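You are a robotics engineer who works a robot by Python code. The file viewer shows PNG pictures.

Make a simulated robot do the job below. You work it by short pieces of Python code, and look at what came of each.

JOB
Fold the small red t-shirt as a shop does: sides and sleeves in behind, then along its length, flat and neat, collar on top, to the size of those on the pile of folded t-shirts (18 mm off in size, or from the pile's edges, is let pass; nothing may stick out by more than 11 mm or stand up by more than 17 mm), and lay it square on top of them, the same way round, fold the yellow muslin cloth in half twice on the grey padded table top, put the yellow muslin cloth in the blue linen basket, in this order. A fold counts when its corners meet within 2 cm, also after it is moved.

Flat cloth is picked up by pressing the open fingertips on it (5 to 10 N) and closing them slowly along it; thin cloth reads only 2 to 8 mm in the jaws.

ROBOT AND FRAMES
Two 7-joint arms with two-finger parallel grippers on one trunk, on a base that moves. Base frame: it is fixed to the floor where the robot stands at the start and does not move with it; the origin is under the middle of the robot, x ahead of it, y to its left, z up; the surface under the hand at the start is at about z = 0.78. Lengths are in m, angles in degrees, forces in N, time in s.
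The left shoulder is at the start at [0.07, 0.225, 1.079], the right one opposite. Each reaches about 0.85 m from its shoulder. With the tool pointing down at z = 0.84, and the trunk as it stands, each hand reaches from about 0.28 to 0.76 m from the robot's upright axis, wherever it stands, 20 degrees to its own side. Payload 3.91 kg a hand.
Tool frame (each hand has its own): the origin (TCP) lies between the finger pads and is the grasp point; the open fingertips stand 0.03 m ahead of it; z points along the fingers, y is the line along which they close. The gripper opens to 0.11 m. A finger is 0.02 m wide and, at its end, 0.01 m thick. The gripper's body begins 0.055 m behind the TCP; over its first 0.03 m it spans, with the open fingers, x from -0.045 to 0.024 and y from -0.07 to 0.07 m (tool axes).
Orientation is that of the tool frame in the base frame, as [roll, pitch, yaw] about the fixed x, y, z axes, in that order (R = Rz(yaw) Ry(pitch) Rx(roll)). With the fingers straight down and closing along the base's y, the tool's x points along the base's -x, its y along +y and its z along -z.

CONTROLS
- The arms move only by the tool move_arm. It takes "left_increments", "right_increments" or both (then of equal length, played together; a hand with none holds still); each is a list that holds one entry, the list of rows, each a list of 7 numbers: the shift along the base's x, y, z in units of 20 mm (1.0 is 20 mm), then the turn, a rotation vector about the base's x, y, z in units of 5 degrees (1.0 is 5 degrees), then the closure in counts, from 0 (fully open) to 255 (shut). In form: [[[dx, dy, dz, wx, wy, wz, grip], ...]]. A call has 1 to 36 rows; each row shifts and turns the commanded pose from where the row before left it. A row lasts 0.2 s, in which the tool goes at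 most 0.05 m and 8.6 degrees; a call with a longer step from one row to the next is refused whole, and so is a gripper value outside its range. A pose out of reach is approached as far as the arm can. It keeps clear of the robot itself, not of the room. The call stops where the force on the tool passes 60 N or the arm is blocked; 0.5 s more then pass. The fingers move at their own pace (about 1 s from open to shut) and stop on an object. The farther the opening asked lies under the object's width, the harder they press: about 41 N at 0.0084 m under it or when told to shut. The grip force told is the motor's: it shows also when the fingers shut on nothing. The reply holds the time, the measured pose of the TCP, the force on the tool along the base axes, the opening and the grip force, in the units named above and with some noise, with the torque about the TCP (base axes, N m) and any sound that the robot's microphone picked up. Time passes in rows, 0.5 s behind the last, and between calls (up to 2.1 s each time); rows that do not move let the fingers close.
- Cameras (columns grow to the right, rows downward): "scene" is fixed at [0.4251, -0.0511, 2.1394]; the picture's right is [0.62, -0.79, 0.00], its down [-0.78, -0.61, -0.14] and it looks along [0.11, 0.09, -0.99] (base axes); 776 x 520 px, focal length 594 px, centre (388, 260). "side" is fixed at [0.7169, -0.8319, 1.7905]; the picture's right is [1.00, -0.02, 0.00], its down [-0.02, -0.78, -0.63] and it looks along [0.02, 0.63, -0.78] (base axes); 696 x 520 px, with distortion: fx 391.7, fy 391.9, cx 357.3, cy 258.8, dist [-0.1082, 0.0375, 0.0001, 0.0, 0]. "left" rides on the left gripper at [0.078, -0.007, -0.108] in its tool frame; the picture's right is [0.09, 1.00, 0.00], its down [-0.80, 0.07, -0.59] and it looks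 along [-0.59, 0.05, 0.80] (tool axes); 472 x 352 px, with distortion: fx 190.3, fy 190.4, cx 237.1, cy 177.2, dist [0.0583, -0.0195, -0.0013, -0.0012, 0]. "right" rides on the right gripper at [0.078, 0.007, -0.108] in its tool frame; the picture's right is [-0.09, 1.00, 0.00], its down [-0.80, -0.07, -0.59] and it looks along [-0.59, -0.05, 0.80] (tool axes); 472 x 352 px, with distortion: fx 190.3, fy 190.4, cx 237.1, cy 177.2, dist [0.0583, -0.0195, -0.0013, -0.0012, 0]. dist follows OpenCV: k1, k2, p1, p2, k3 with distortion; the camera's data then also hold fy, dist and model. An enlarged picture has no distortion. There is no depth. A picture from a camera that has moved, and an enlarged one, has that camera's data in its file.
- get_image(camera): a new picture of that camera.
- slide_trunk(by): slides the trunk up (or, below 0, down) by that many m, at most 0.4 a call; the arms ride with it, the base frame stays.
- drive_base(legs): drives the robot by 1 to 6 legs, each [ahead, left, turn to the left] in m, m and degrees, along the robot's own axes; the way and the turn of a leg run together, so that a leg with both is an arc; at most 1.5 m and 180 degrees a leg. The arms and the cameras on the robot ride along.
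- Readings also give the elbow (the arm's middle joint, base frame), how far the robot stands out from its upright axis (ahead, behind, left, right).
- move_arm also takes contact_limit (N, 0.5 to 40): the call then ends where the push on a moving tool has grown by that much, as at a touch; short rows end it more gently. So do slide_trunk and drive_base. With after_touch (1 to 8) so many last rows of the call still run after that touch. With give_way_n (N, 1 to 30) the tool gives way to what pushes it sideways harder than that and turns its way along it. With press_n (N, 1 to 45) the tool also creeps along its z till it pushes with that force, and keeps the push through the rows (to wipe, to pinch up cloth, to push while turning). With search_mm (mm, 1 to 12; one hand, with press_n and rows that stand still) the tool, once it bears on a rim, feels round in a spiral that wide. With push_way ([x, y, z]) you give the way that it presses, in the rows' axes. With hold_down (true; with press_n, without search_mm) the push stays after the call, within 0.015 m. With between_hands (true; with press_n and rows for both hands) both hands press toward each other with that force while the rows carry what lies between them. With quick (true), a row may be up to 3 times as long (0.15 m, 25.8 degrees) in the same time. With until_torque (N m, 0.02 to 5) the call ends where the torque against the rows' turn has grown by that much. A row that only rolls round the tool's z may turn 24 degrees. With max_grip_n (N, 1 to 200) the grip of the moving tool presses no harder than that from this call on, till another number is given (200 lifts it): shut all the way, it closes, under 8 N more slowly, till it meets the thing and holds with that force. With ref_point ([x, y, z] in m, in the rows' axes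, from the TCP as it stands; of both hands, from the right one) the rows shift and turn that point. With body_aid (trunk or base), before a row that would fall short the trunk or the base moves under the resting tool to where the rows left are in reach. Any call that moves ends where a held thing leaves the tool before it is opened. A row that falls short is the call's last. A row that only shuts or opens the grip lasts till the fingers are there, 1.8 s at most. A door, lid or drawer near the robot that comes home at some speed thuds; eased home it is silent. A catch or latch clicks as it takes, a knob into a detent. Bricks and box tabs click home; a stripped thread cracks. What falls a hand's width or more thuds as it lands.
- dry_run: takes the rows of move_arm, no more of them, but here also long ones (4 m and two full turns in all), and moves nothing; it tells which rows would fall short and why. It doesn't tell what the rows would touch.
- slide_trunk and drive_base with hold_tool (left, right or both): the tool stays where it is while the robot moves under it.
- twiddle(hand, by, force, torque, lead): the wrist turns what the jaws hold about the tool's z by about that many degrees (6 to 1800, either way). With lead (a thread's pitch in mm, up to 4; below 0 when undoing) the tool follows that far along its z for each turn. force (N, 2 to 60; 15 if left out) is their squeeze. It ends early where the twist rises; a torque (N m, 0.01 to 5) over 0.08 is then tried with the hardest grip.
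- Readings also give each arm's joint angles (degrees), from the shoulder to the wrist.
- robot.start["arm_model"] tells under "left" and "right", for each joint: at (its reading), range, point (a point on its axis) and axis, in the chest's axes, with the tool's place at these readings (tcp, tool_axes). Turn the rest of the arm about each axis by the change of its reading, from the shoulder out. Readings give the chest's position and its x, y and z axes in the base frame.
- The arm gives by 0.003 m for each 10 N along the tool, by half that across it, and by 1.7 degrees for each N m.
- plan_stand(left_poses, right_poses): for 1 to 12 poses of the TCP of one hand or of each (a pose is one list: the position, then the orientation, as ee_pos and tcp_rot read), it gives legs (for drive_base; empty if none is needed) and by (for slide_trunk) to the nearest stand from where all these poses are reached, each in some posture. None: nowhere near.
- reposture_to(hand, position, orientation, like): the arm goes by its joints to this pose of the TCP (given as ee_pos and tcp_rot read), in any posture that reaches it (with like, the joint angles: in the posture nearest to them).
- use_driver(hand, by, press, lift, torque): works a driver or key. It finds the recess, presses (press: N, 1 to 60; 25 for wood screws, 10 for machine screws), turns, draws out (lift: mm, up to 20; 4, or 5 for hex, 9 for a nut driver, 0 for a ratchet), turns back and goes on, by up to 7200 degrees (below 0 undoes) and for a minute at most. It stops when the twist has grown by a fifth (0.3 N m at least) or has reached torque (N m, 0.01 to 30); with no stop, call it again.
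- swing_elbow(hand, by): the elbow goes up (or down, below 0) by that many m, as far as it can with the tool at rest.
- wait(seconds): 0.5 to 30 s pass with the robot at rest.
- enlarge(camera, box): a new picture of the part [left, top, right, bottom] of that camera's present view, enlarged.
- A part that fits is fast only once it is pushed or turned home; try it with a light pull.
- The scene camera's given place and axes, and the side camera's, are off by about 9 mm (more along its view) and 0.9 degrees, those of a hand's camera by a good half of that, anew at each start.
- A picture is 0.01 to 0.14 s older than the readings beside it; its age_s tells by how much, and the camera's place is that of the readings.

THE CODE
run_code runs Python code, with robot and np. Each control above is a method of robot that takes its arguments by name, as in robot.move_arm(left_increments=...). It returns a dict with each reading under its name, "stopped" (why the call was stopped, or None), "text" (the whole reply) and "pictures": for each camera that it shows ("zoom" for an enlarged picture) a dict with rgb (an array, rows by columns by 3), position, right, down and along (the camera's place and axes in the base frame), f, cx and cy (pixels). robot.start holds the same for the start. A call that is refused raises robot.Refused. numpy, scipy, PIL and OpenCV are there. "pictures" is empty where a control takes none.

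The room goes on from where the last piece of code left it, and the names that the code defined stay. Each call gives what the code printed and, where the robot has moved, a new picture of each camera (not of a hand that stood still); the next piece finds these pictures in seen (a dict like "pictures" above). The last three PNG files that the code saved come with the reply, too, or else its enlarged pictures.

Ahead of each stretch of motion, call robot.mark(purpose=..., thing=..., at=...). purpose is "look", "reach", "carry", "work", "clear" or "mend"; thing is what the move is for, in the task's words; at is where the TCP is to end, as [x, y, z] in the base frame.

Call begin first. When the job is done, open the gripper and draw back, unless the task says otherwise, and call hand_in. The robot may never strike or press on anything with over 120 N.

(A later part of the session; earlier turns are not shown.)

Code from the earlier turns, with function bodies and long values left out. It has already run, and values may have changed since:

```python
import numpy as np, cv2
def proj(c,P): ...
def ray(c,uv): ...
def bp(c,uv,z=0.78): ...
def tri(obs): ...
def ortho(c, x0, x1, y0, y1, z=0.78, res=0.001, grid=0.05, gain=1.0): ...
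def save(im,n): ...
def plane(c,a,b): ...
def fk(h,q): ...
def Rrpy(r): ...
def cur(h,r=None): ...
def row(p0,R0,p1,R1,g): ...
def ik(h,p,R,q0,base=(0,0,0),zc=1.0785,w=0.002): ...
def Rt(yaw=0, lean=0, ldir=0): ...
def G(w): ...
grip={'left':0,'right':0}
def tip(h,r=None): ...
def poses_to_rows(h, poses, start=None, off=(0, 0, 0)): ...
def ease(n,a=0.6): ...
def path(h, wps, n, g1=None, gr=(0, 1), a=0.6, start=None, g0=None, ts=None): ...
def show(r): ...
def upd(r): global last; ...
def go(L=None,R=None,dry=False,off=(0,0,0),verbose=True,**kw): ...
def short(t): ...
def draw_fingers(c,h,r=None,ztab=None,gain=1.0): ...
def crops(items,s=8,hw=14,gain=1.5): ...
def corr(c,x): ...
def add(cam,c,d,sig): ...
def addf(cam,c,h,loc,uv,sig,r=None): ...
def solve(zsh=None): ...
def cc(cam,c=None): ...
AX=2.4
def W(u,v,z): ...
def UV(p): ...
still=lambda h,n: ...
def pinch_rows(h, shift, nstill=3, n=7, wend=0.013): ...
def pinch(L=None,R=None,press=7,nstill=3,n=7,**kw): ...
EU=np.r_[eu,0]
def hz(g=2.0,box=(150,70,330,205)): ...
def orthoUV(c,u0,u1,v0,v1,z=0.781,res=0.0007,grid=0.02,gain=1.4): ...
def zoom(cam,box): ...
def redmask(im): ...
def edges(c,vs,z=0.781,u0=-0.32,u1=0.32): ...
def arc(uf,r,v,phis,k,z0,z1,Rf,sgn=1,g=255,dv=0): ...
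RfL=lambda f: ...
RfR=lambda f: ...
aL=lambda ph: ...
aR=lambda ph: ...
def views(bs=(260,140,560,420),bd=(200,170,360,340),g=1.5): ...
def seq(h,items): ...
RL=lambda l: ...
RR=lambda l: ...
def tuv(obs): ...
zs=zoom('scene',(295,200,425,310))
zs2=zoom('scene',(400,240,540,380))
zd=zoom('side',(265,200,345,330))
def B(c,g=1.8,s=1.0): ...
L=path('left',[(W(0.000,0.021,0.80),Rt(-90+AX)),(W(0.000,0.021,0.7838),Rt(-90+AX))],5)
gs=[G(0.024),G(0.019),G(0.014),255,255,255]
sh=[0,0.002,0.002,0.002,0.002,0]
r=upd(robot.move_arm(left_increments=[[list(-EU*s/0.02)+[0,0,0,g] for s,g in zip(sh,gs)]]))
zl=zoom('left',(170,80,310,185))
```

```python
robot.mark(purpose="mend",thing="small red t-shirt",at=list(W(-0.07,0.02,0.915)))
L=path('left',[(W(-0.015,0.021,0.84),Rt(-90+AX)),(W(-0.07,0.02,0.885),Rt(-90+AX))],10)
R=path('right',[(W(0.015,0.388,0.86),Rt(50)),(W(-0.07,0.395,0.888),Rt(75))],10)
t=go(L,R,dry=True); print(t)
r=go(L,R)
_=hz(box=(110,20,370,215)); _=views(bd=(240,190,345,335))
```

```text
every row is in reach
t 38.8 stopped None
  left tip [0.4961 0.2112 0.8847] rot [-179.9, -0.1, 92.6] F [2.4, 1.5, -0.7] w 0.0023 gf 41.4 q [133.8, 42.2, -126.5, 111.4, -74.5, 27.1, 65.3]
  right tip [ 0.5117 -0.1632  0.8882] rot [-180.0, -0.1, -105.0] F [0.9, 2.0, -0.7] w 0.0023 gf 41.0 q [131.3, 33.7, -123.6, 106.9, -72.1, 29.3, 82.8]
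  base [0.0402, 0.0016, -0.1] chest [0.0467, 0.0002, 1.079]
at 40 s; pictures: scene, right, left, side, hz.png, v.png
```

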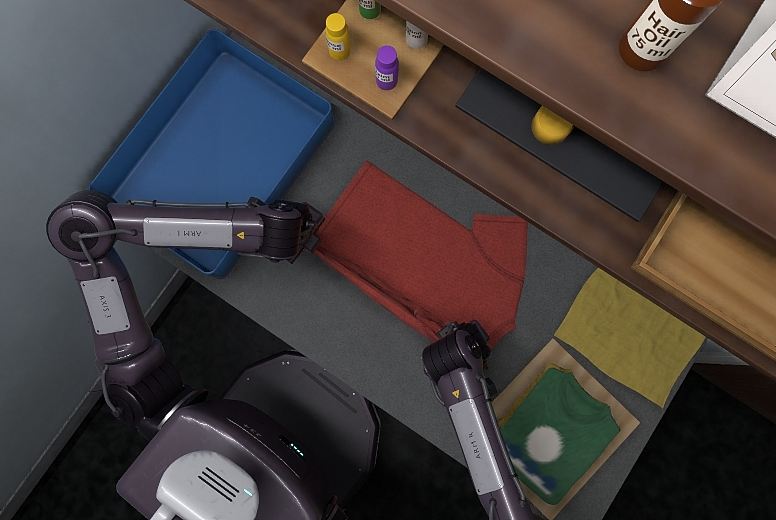

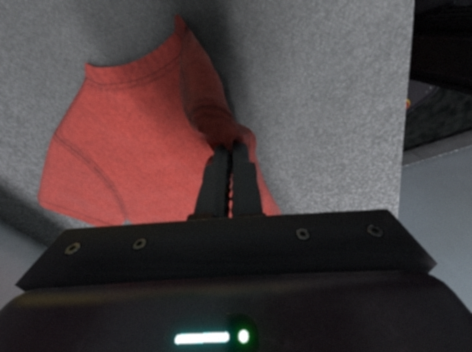

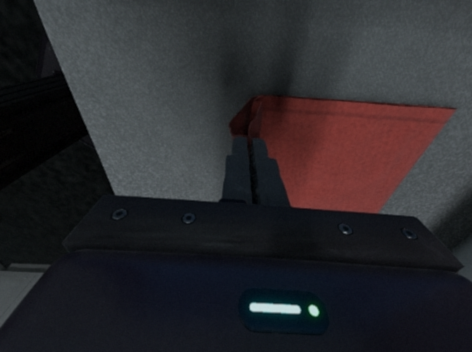

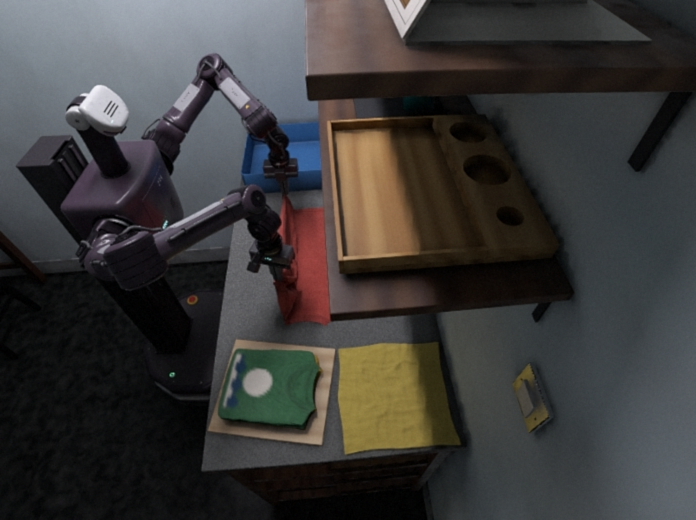

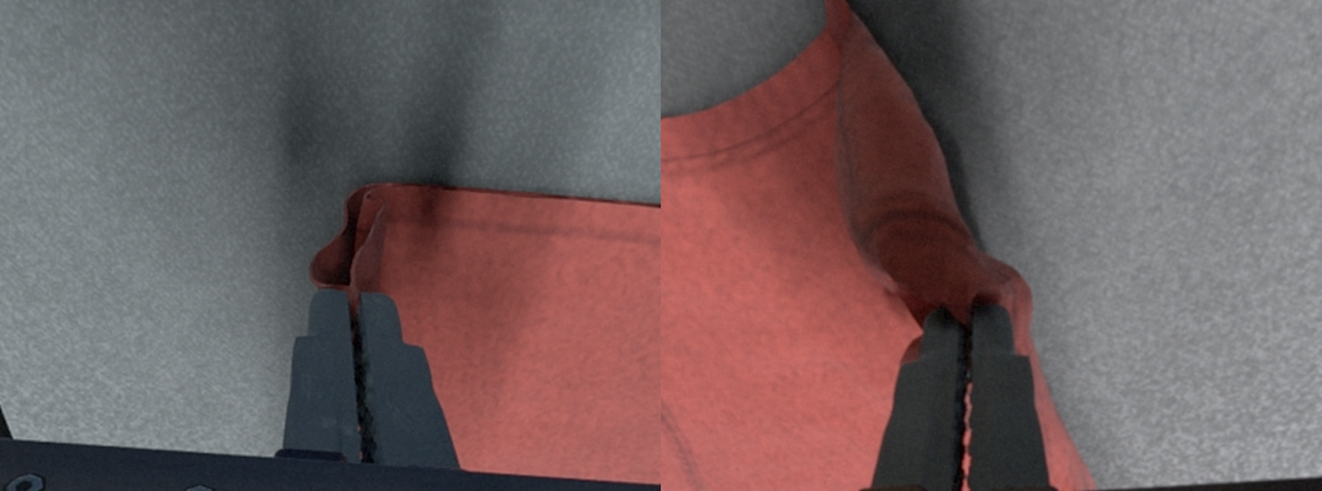

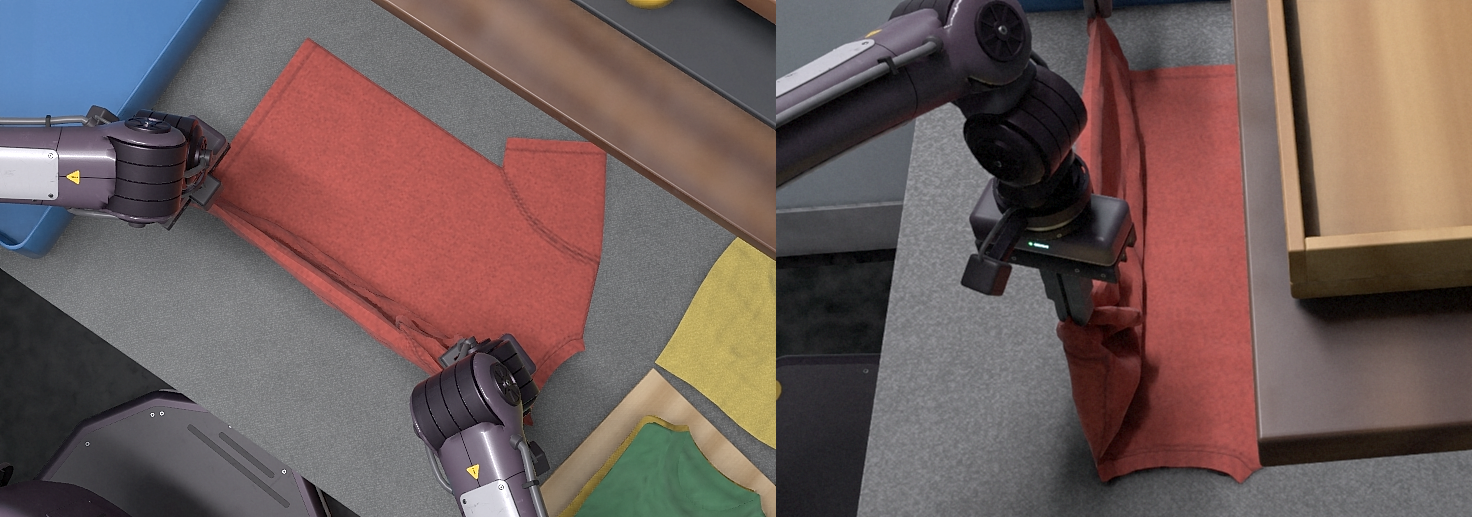

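```python
robot.mark(purpose="mend",thing="small red t-shirt",at=list(W(-0.178,0.02,0.822)))
L=path('left',[(W(-0.135,0.02,0.85),Rt(-90+AX,6,AX)),(W(-0.178,0.02,0.792),Rt(-90+AX,12,AX))],10)
R=path('right',[(W(-0.145,0.40,0.855),Rt(85,4,AX)),(W(-0.190,0.403,0.795),Rt(92,8,AX))],10)
t=go(L,R,dry=True); print(t)
if t.startswith('every'):
    r=go(L,R)
    _=hz(box=(90,10,390,235)); a,b=views(bd=(225,200,345,335)); save(orthoUV(a,-0.3,0.31,-0.05,0.55,z=0.783),'o1.png')
```

```text
every row is in reach
t 42.0 stopped None
  left tip [0.387  0.2071 0.7924] rot [167.8, 0.0, 92.4] F [2.0, -1.7, -0.6] w 0.0023 gf 40.9 q [126.9, 56.9, -128.5, 144.3, -69.5, -6.2, 84.2]
  right tip [ 0.391  -0.1759  0.7949] rot [-172.2, 0.1, -88.2] F [3.0, 2.1, 0.6] w 0.0023 gf 41.1 q [125.4, 48.4, -125.5, 139.8, -66.9, 1.0, 84.3]
  base [0.0402, 0.0016, -0.1] chest [0.0458, -0.0, 1.0779]
at 43 s; pictures: scene, right, left, side, hz.png, v.png, o1.png
```

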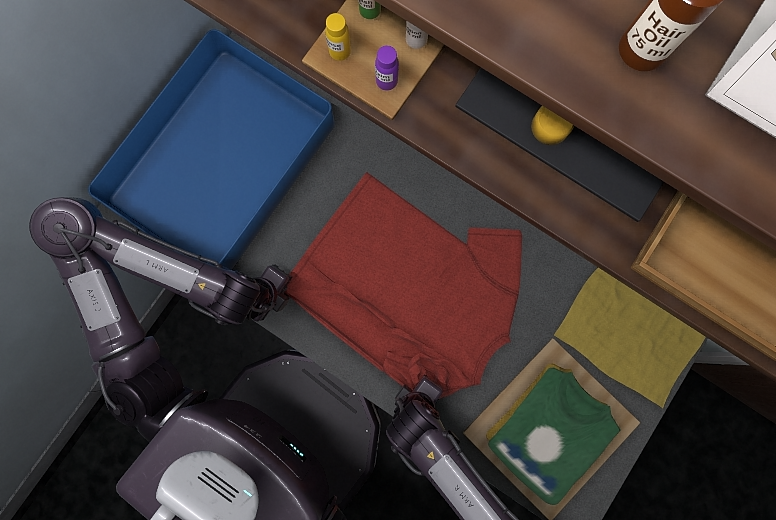

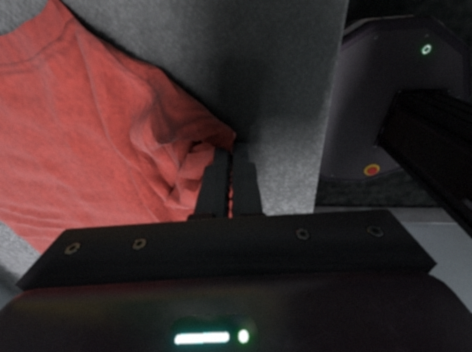

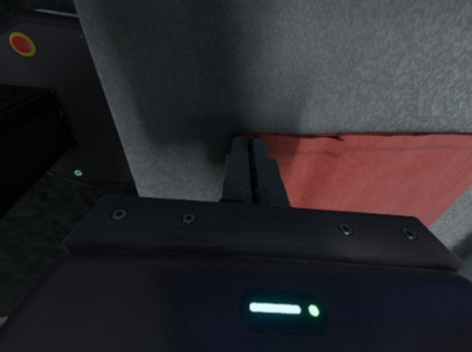

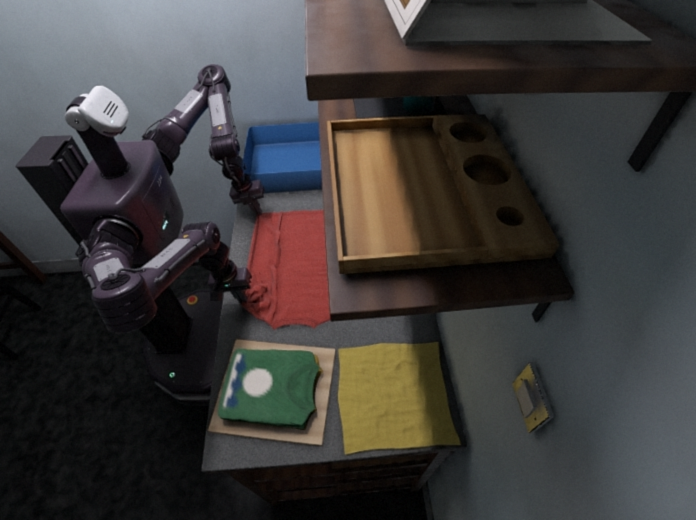

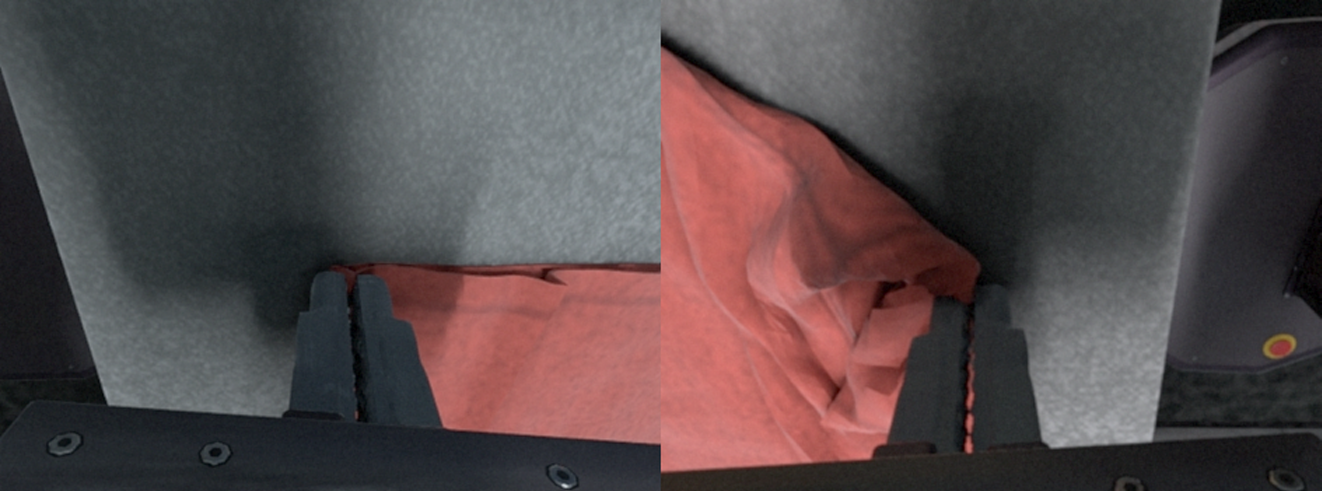

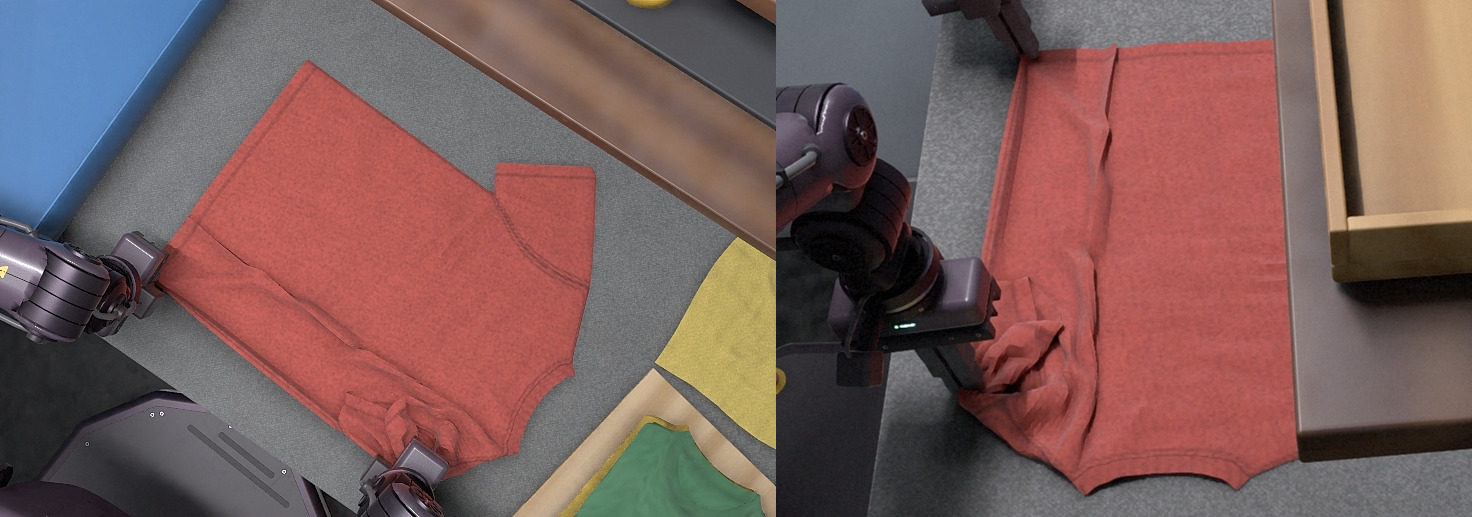

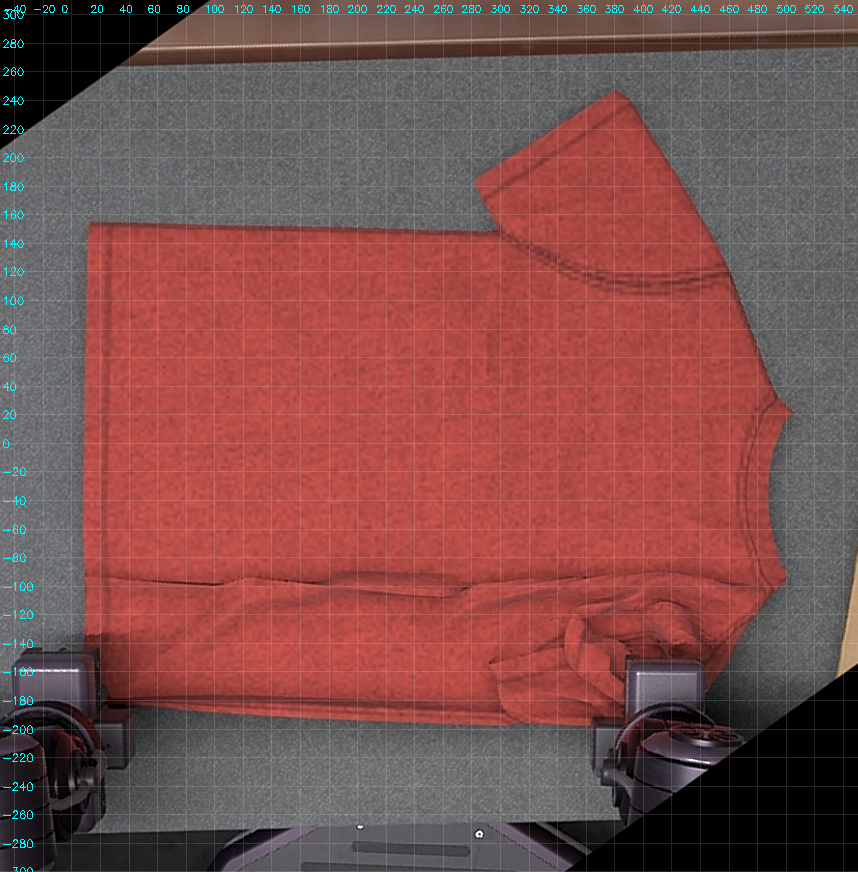

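```python
robot.mark(purpose="mend",thing="small red t-shirt",at=list(W(-0.20,0.41,0.88)))
g=G(0.016)
R=[(W(-0.190,0.403,0.795),Rt(92,8,AX),g),(W(-0.190,0.403,0.795),Rt(92,8,AX),g),(W(-0.194,0.403,0.796),Rt(92,8,AX),g),(W(-0.202,0.404,0.805),Rt(92,6,AX),g),(W(-0.208,0.406,0.825),Rt(92,4,AX),G(0.022)),(W(-0.206,0.408,0.845),Rt(92,2,AX),G(0.03)),(W(-0.20,0.41,0.855),Rt(92,0,AX),G(0.03))]
t=go(None,R,dry=True); print(t)
r=go(None,R)
zr=zoom('right',(70,50,290,215)); zd=zoom('side',(238,262,300,330)); zs=zoom('scene',(370,325,470,410))
save(B(zr,1.6,2.4),'o1.png'); save(B(zd,1.7,1.6),'o2.png'); save(B(zs,1.7,1.3),'o3.png')
```

```text
every row is in reach
t 45.4 stopped None
  left tip [0.387  0.2073 0.7926] rot [167.8, 0.0, 92.4] F [2.5, -0.5, -1.1] w 0.0023 gf 40.7 q [126.9, 56.9, -128.5, 144.2, -69.5, -6.1, 84.1]
  right tip [ 0.3831 -0.184   0.8558] rot [-179.7, 0.0, -87.7] F [0.5, 1.1, -1.9] w 0.0304 gf 0.1 q [133.0, 50.7, -119.4, 136.9, -74.6, 21.1, 80.0]
  base [0.0402, 0.0016, -0.1] chest [0.0456, -0.0, 1.0779]
at 45 s; pictures: scene, right, side, o1.png, o2.png, o3.png
```

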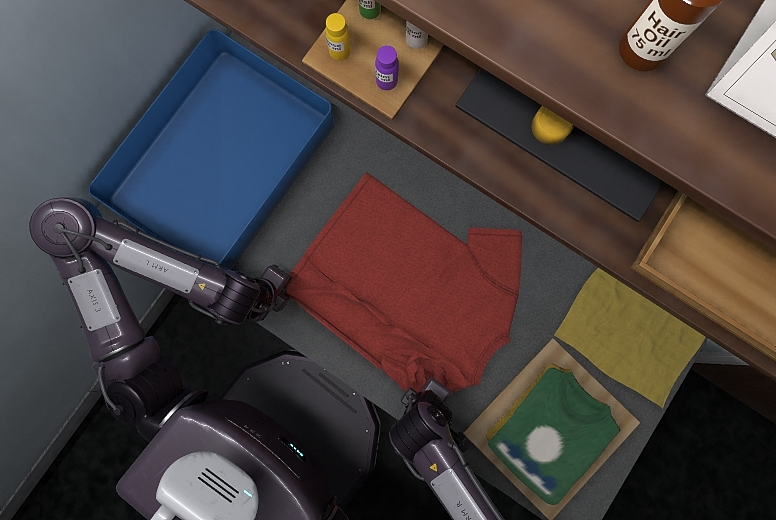

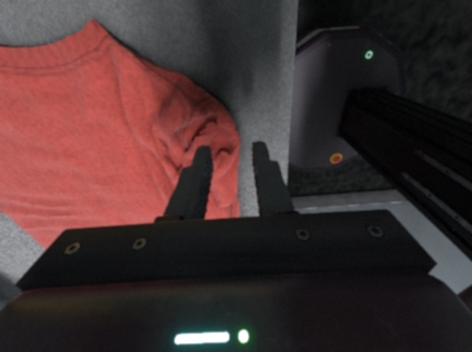

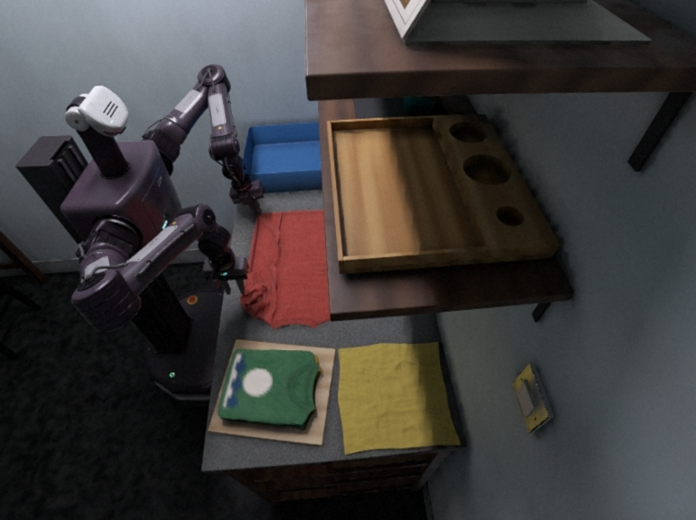

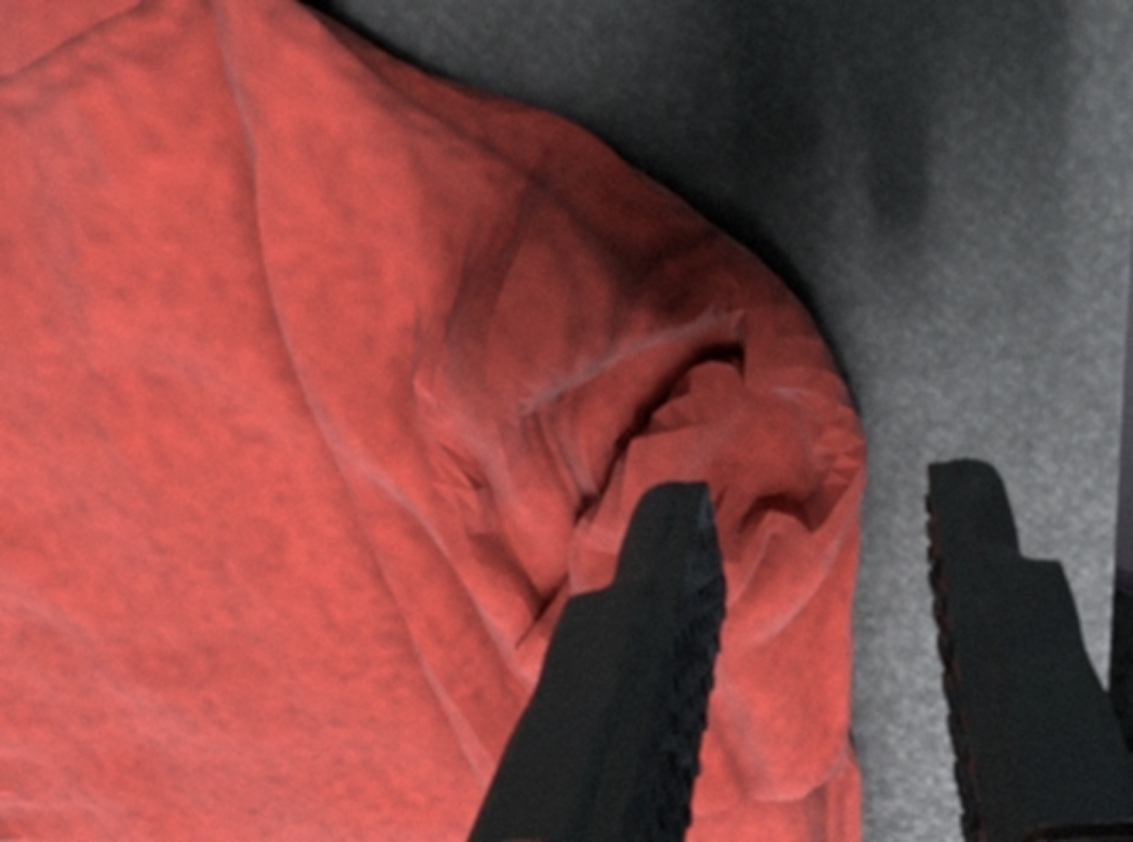

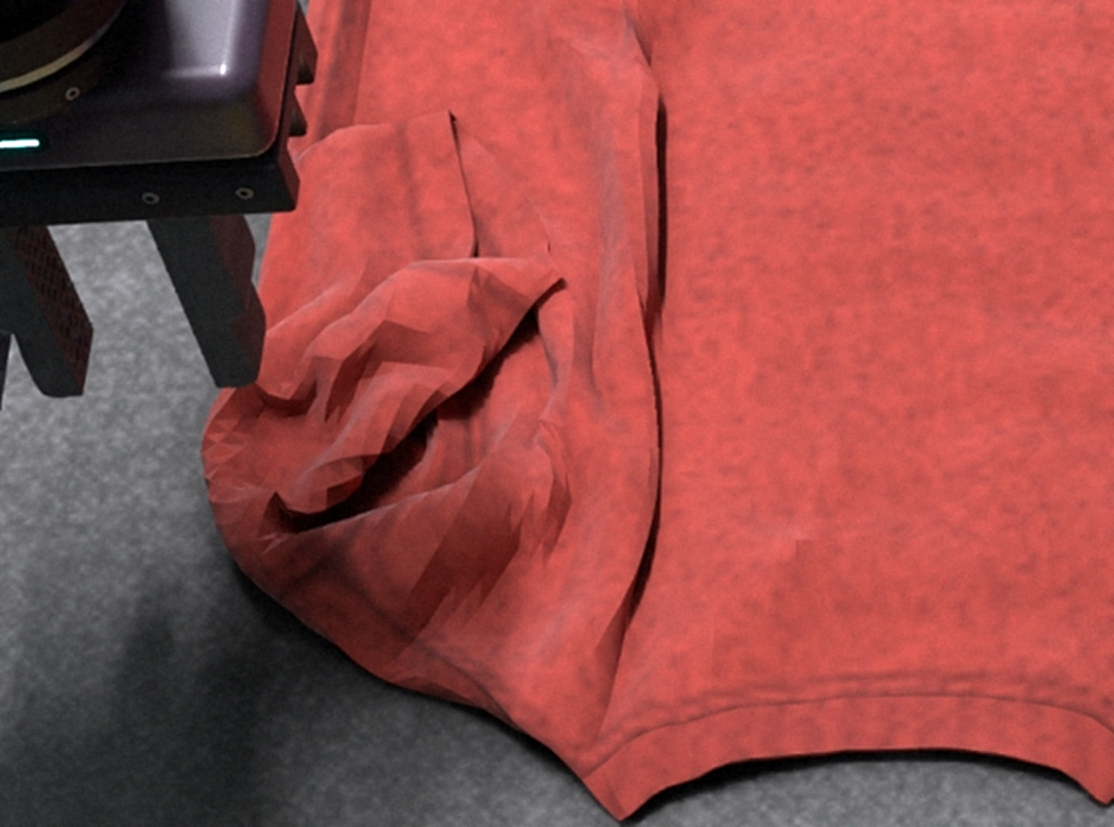

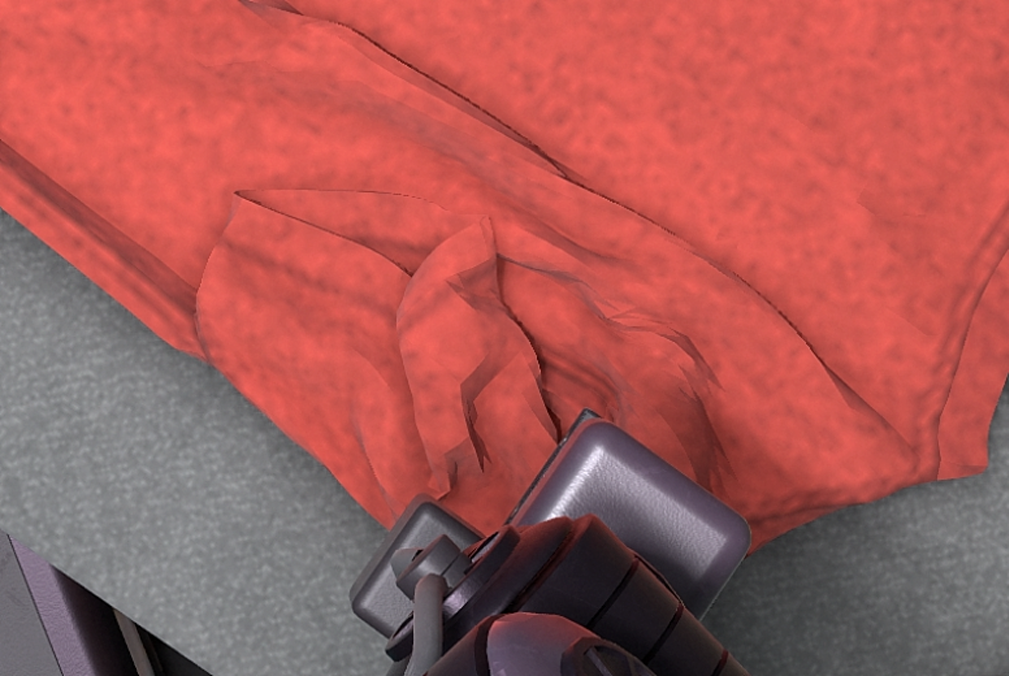

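```python
print('tip',tuv([(zs,np.array((489,217))/1.3),(zd,np.array((565,278))/1.6)]))
print('lo',tuv([(zs,np.array((236,192))/1.3),(zd,np.array((451,111))/1.6)]))
print('col',tuv([(zs,np.array((986,471))/1.3),(zd,np.array((622,821))/1.6)]))
def curve_tri(ca,A,cb,Bs):
    Bd=np.vstack([np.linspace(Bs[i],Bs[i+1],25) for i in range(len(Bs)-1)])
    for a in A:
        res=[tuv([(ca,a),(cb,b)]) for b in Bd]; k=np.argmin([np.abs(np.array(e)).sum() for _,e in res]); print(res[k])
print('top edge'); curve_tri(zs,np.array([(496,255),(502,305),(530,345),(543,385),(555,430)])/1.3,zd,np.array([(565,280),(520,320),(485,368),(440,405),(400,440),(365,475)])/1.6)
print('cuff ridge'); curve_tri(zs,np.array([(455,235),(425,258),(405,295),(399,335)])/1.3,zd,np.array([(560,270),(520,258),(470,257),(420,260),(385,280),(350,310),(315,340)])/1.6)
zs2=zoom('scene',(405,335,445,375)); zd2=zoom('side',(252,272,277,302))
save(np.hstack([B(zs2,1.8)[:517],B(zd2,1.8)]),'o1.png')
```

```text
tip (array([-0.1171,  0.3487,  0.7916]), [array([ 0.1, -0.5]), array([-0.1,  0.2])])
lo (array([-0.1526,  0.2872,  0.7862]), [array([-0., -0.]), array([0.3, 0.1])])
col (array([-0.0943,  0.503 ,  0.7801]), [array([-0.3,  0.7]), array([ 1. , -0.2])])
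top edge
(array([-0.1245,  0.3564,  0.7903]), [array([ 0.1, -0.5]), array([-0.1,  0.2])])
(array([-0.135 ,  0.3661,  0.7839]), [array([-0.1,  0.1]), array([0.4, 0.1])])
(array([-0.1394,  0.3783,  0.7902]), [array([ 0. , -0.3]), array([0.1, 0.2])])
(array([-0.1463,  0.3873,  0.7925]), [array([ 0.1, -0.3]), array([0. , 0.2])])
(array([-0.1545,  0.397 ,  0.7932]), [array([ 0. , -0.2]), array([0.2, 0.1])])
cuff ridge
(array([-0.1268,  0.3437,  0.7938]), [array([ 0. , -0.1]), array([0.2, 0.1])])
(array([-0.1368,  0.3407,  0.7916]), [array([ 0. , -0.2]), array([0.1, 0.1])])
(array([-0.1485,  0.3419,  0.794 ]), [array([-0.1,  0.2]), array([0.5, 0. ])])
(array([-0.1582,  0.3466,  0.7965]), [array([ 0.1, -0.3]), array([0. , 0.2])])
at 45 s; pictures: o1.png
```

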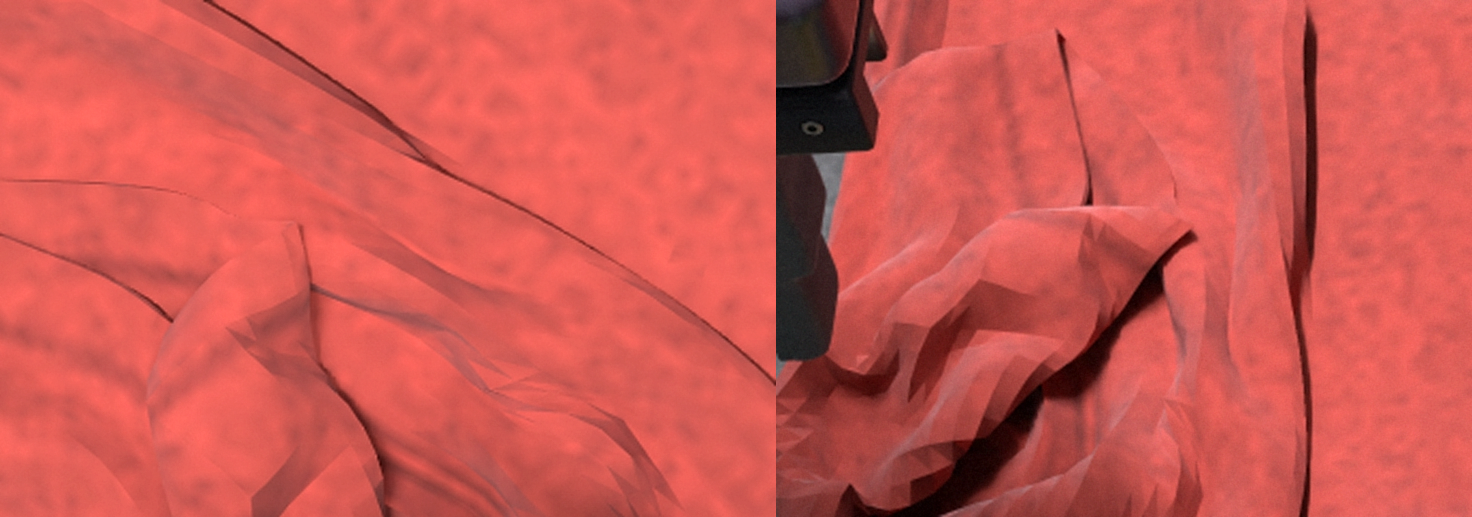

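```python
robot.mark(purpose="mend",thing="small red t-shirt",at=list(W(-0.130,0.353,0.817)))
R=path('right',[(W(-0.16,0.378,0.85),Rt(55)),(W(-0.130,0.353,0.812),Rt(24))],12,g1=G(0.036),gr=(0,0.3),a=0.4)
t=go(None,R,dry=True); print(t)
r=go(None,R)
zr=zoom('right',(150,70,320,200))
save(cv2.resize(draw_fingers(zr,'right',ztab=0.787,gain=1.8),None,fx=2.2,fy=2.2,interpolation=cv2.INTER_CUBIC),'o1.png')
print(proj(zr,W(-0.1171,0.3487,0.7916))*2.2)
```

```text
every row is in reach
t 48.3 stopped None
  left tip [0.3873 0.2077 0.7924] rot [167.9, 0.0, 92.4] F [1.7, -0.4, -1.9] w 0.0023 gf 40.9 q [126.8, 56.9, -128.6, 144.3, -69.5, -6.3, 84.2]
  right tip [ 0.4494 -0.1233  0.811 ] rot [-180.0, 0.2, -156.1] F [0.6, 0.9, -0.6] w 0.0355 gf 0.1 q [117.9, 34.7, -116.3, 119.2, -70.5, 14.8, 148.0]
  base [0.0402, 0.0016, -0.1] chest [0.0463, 0.0005, 1.0786]
[[505.5146 517.8823]]
at 48 s; pictures: scene, right, side, o1.png
```

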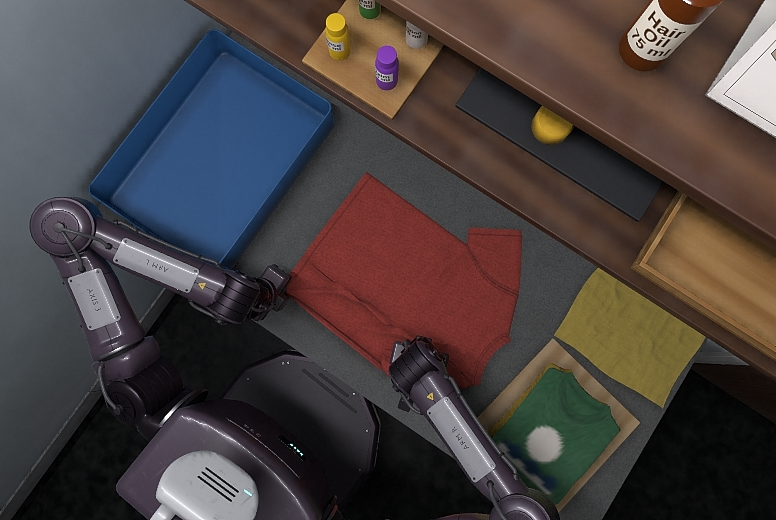

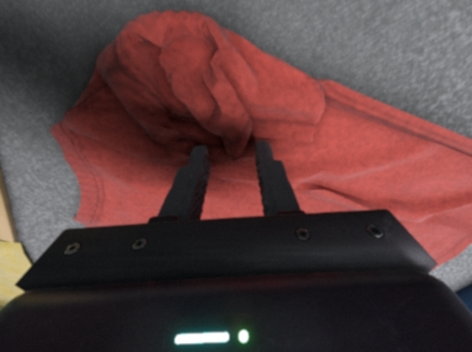

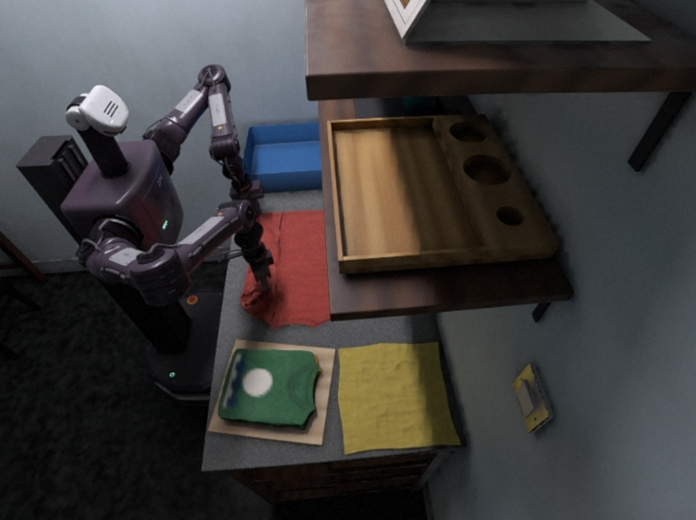

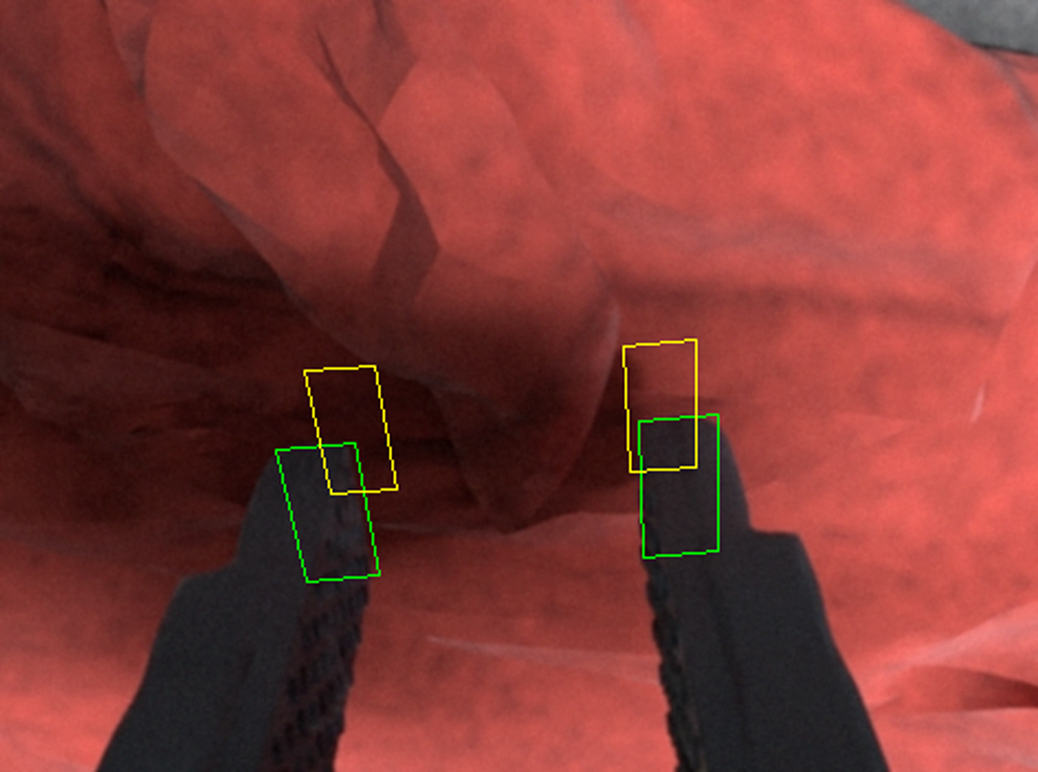

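```python
R=path('right',[(W(-0.130,0.353,0.7885),Rt(24))],4)
r=go(None,R,contact_limit=5)
r=upd(robot.move_arm(right_increments=[[[0,0,0,0,0,0,g] for g in (G(0.029),G(0.022),G(0.015),255,255,255)]])); grip['right']=255; show(r)
if r['right_gripper_width']>0.001:
    R=path('right',[(W(-0.140,0.364,0.865),Rt(24))],5)
    r=go(None,R)
zr=zoom('right',(110,20,370,215)); zd=zoom('side',(232,250,305,330))
save(np.hstack([cv2.resize(B(zr,1.7),(693,517)),B(zd,1.8)]),'o1.png')
```

```text
t 49.7 stopped None
  left tip [0.3873 0.2076 0.7925] rot [167.8, 0.0, 92.4] F [1.7, -0.3, -2.2] w 0.0023 gf 41.0 q [126.8, 56.9, -128.6, 144.3, -69.5, -6.3, 84.2]
  right tip [ 0.4501 -0.1234  0.7888] rot [180.0, 0.1, -156.0] F [1.4, 2.0, 0.4] w 0.0355 gf 0.0 q [115.8, 33.8, -118.6, 118.4, -68.0, 12.1, 147.7]
  base [0.0402, 0.0016, -0.1] chest [0.0462, 0.0004, 1.0786]
t 52.6 stopped None
  left tip [0.3872 0.2077 0.7925] rot [167.8, 0.0, 92.4] F [1.9, -0.3, -2.1] w 0.0023 gf 40.4 q [126.8, 56.9, -128.6, 144.3, -69.5, -6.3, 84.2]
  right tip [ 0.4502 -0.1236  0.7893] rot [-180.0, -0.1, -156.0] F [0.9, 0.8, -0.2] w 0.0023 gf 41.0 q [115.8, 33.7, -118.5, 118.2, -68.2, 12.4, 147.5]
  base [0.0402, 0.0016, -0.1] chest [0.0462, 0.0005, 1.0786]
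t 54.0 stopped None
  left tip [0.3872 0.2077 0.7923] rot [167.9, 0.0, 92.4] F [1.9, -0.1, -2.8] w 0.0023 gf 40.7 q [126.9, 56.9, -128.5, 144.3, -69.5, -6.2, 84.2]
  right tip [ 0.4402 -0.1344  0.8649] rot [-180.0, -0.1, -156.0] F [1.7, 0.4, -1.4] w 0.0023 gf 41.0 q [128.6, 36.8, -117.1, 122.1, -71.8, 24.2, 147.9]
  base [0.0402, 0.0016, -0.1] chest [0.0459, 0.0005, 1.0779]
at 54 s; pictures: scene, right, side, o1.png
```

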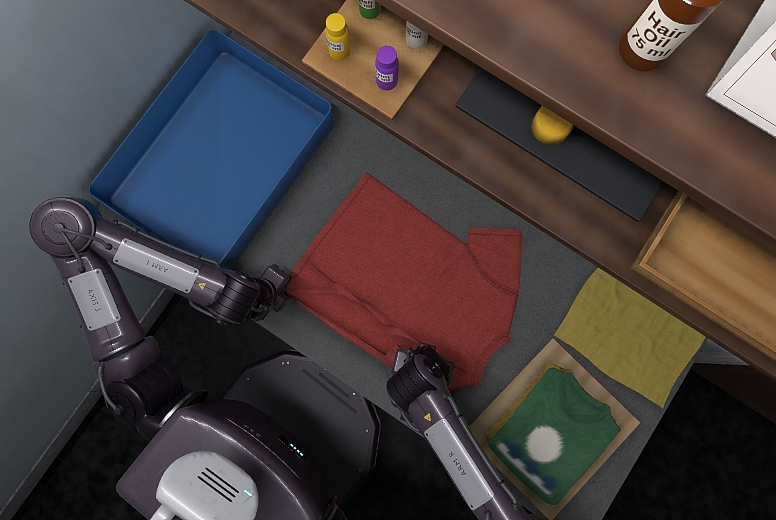

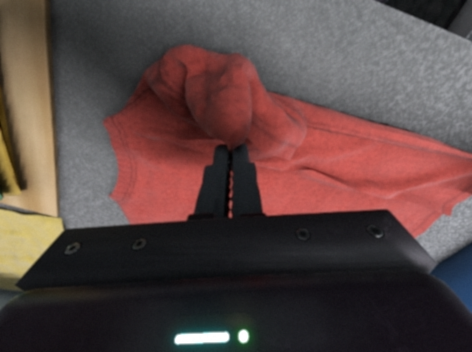

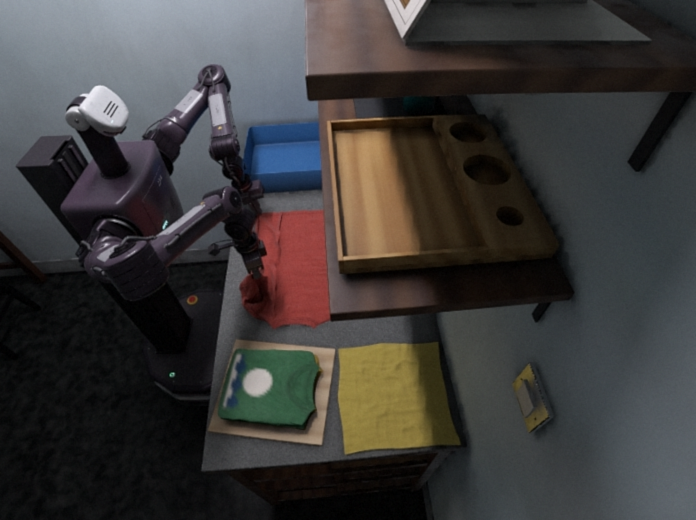

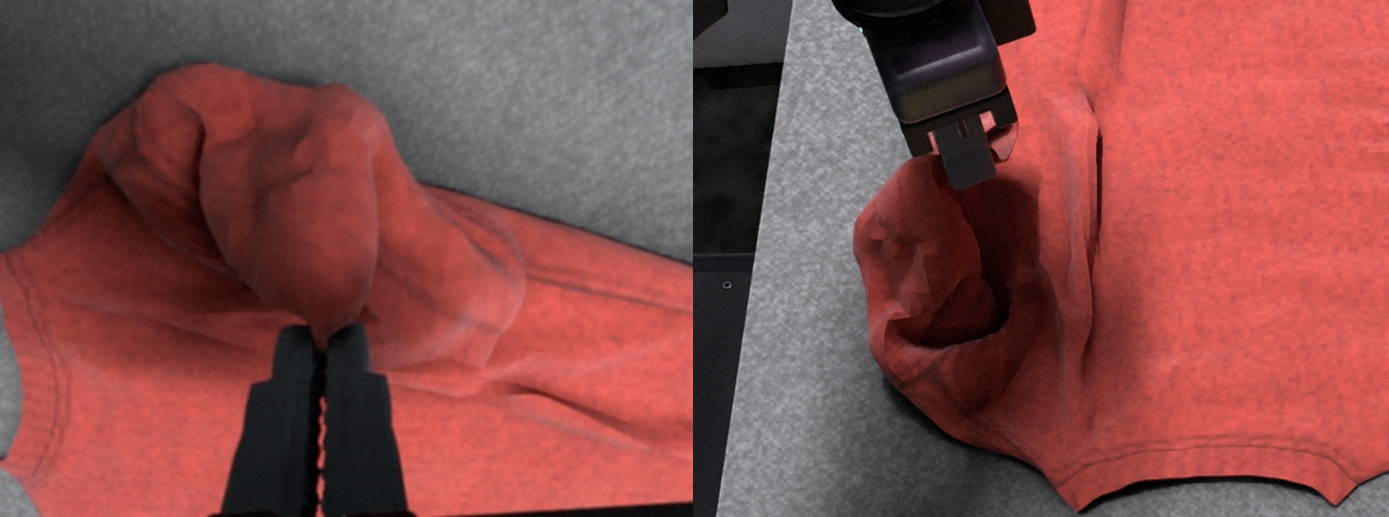

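```python
robot.mark(purpose="work",thing="small red t-shirt",at=list(W(-0.15,0.378,0.965)))
L=path('left',[(W(-0.160,0.02,0.812),Rt(-90+AX,0,AX))],6)
R=path('right',[(W(-0.158,0.378,0.935),Rt(22))],6)
t=go(L,R,dry=True); print(t)
r=go(L,R)
_=hz(box=(90,10,390,235)); a,b=views(bd=(225,200,345,335)); save(orthoUV(a,-0.3,0.31,-0.05,0.55,z=0.783),'o1.png')
```

```text
every row is in reach
t 56.0 stopped None
  left tip [0.4064 0.2079 0.8116] rot [179.7, 0.0, 92.3] F [2.4, -0.2, -1.6] w 0.0023 gf 40.9 q [127.2, 52.6, -125.9, 131.9, -71.8, 12.3, 76.7]
  right tip [ 0.4231 -0.1491  0.935 ] rot [179.9, 0.1, -157.7] F [0.3, 1.4, -2.5] w 0.0023 gf 40.4 q [144.0, 39.1, -119.7, 124.8, -72.7, 36.8, 148.2]
  base [0.0402, 0.0016, -0.1] chest [0.0461, 0.0004, 1.0792]
at 56 s; pictures: scene, right, left, side, hz.png, v.png, o1.png
```

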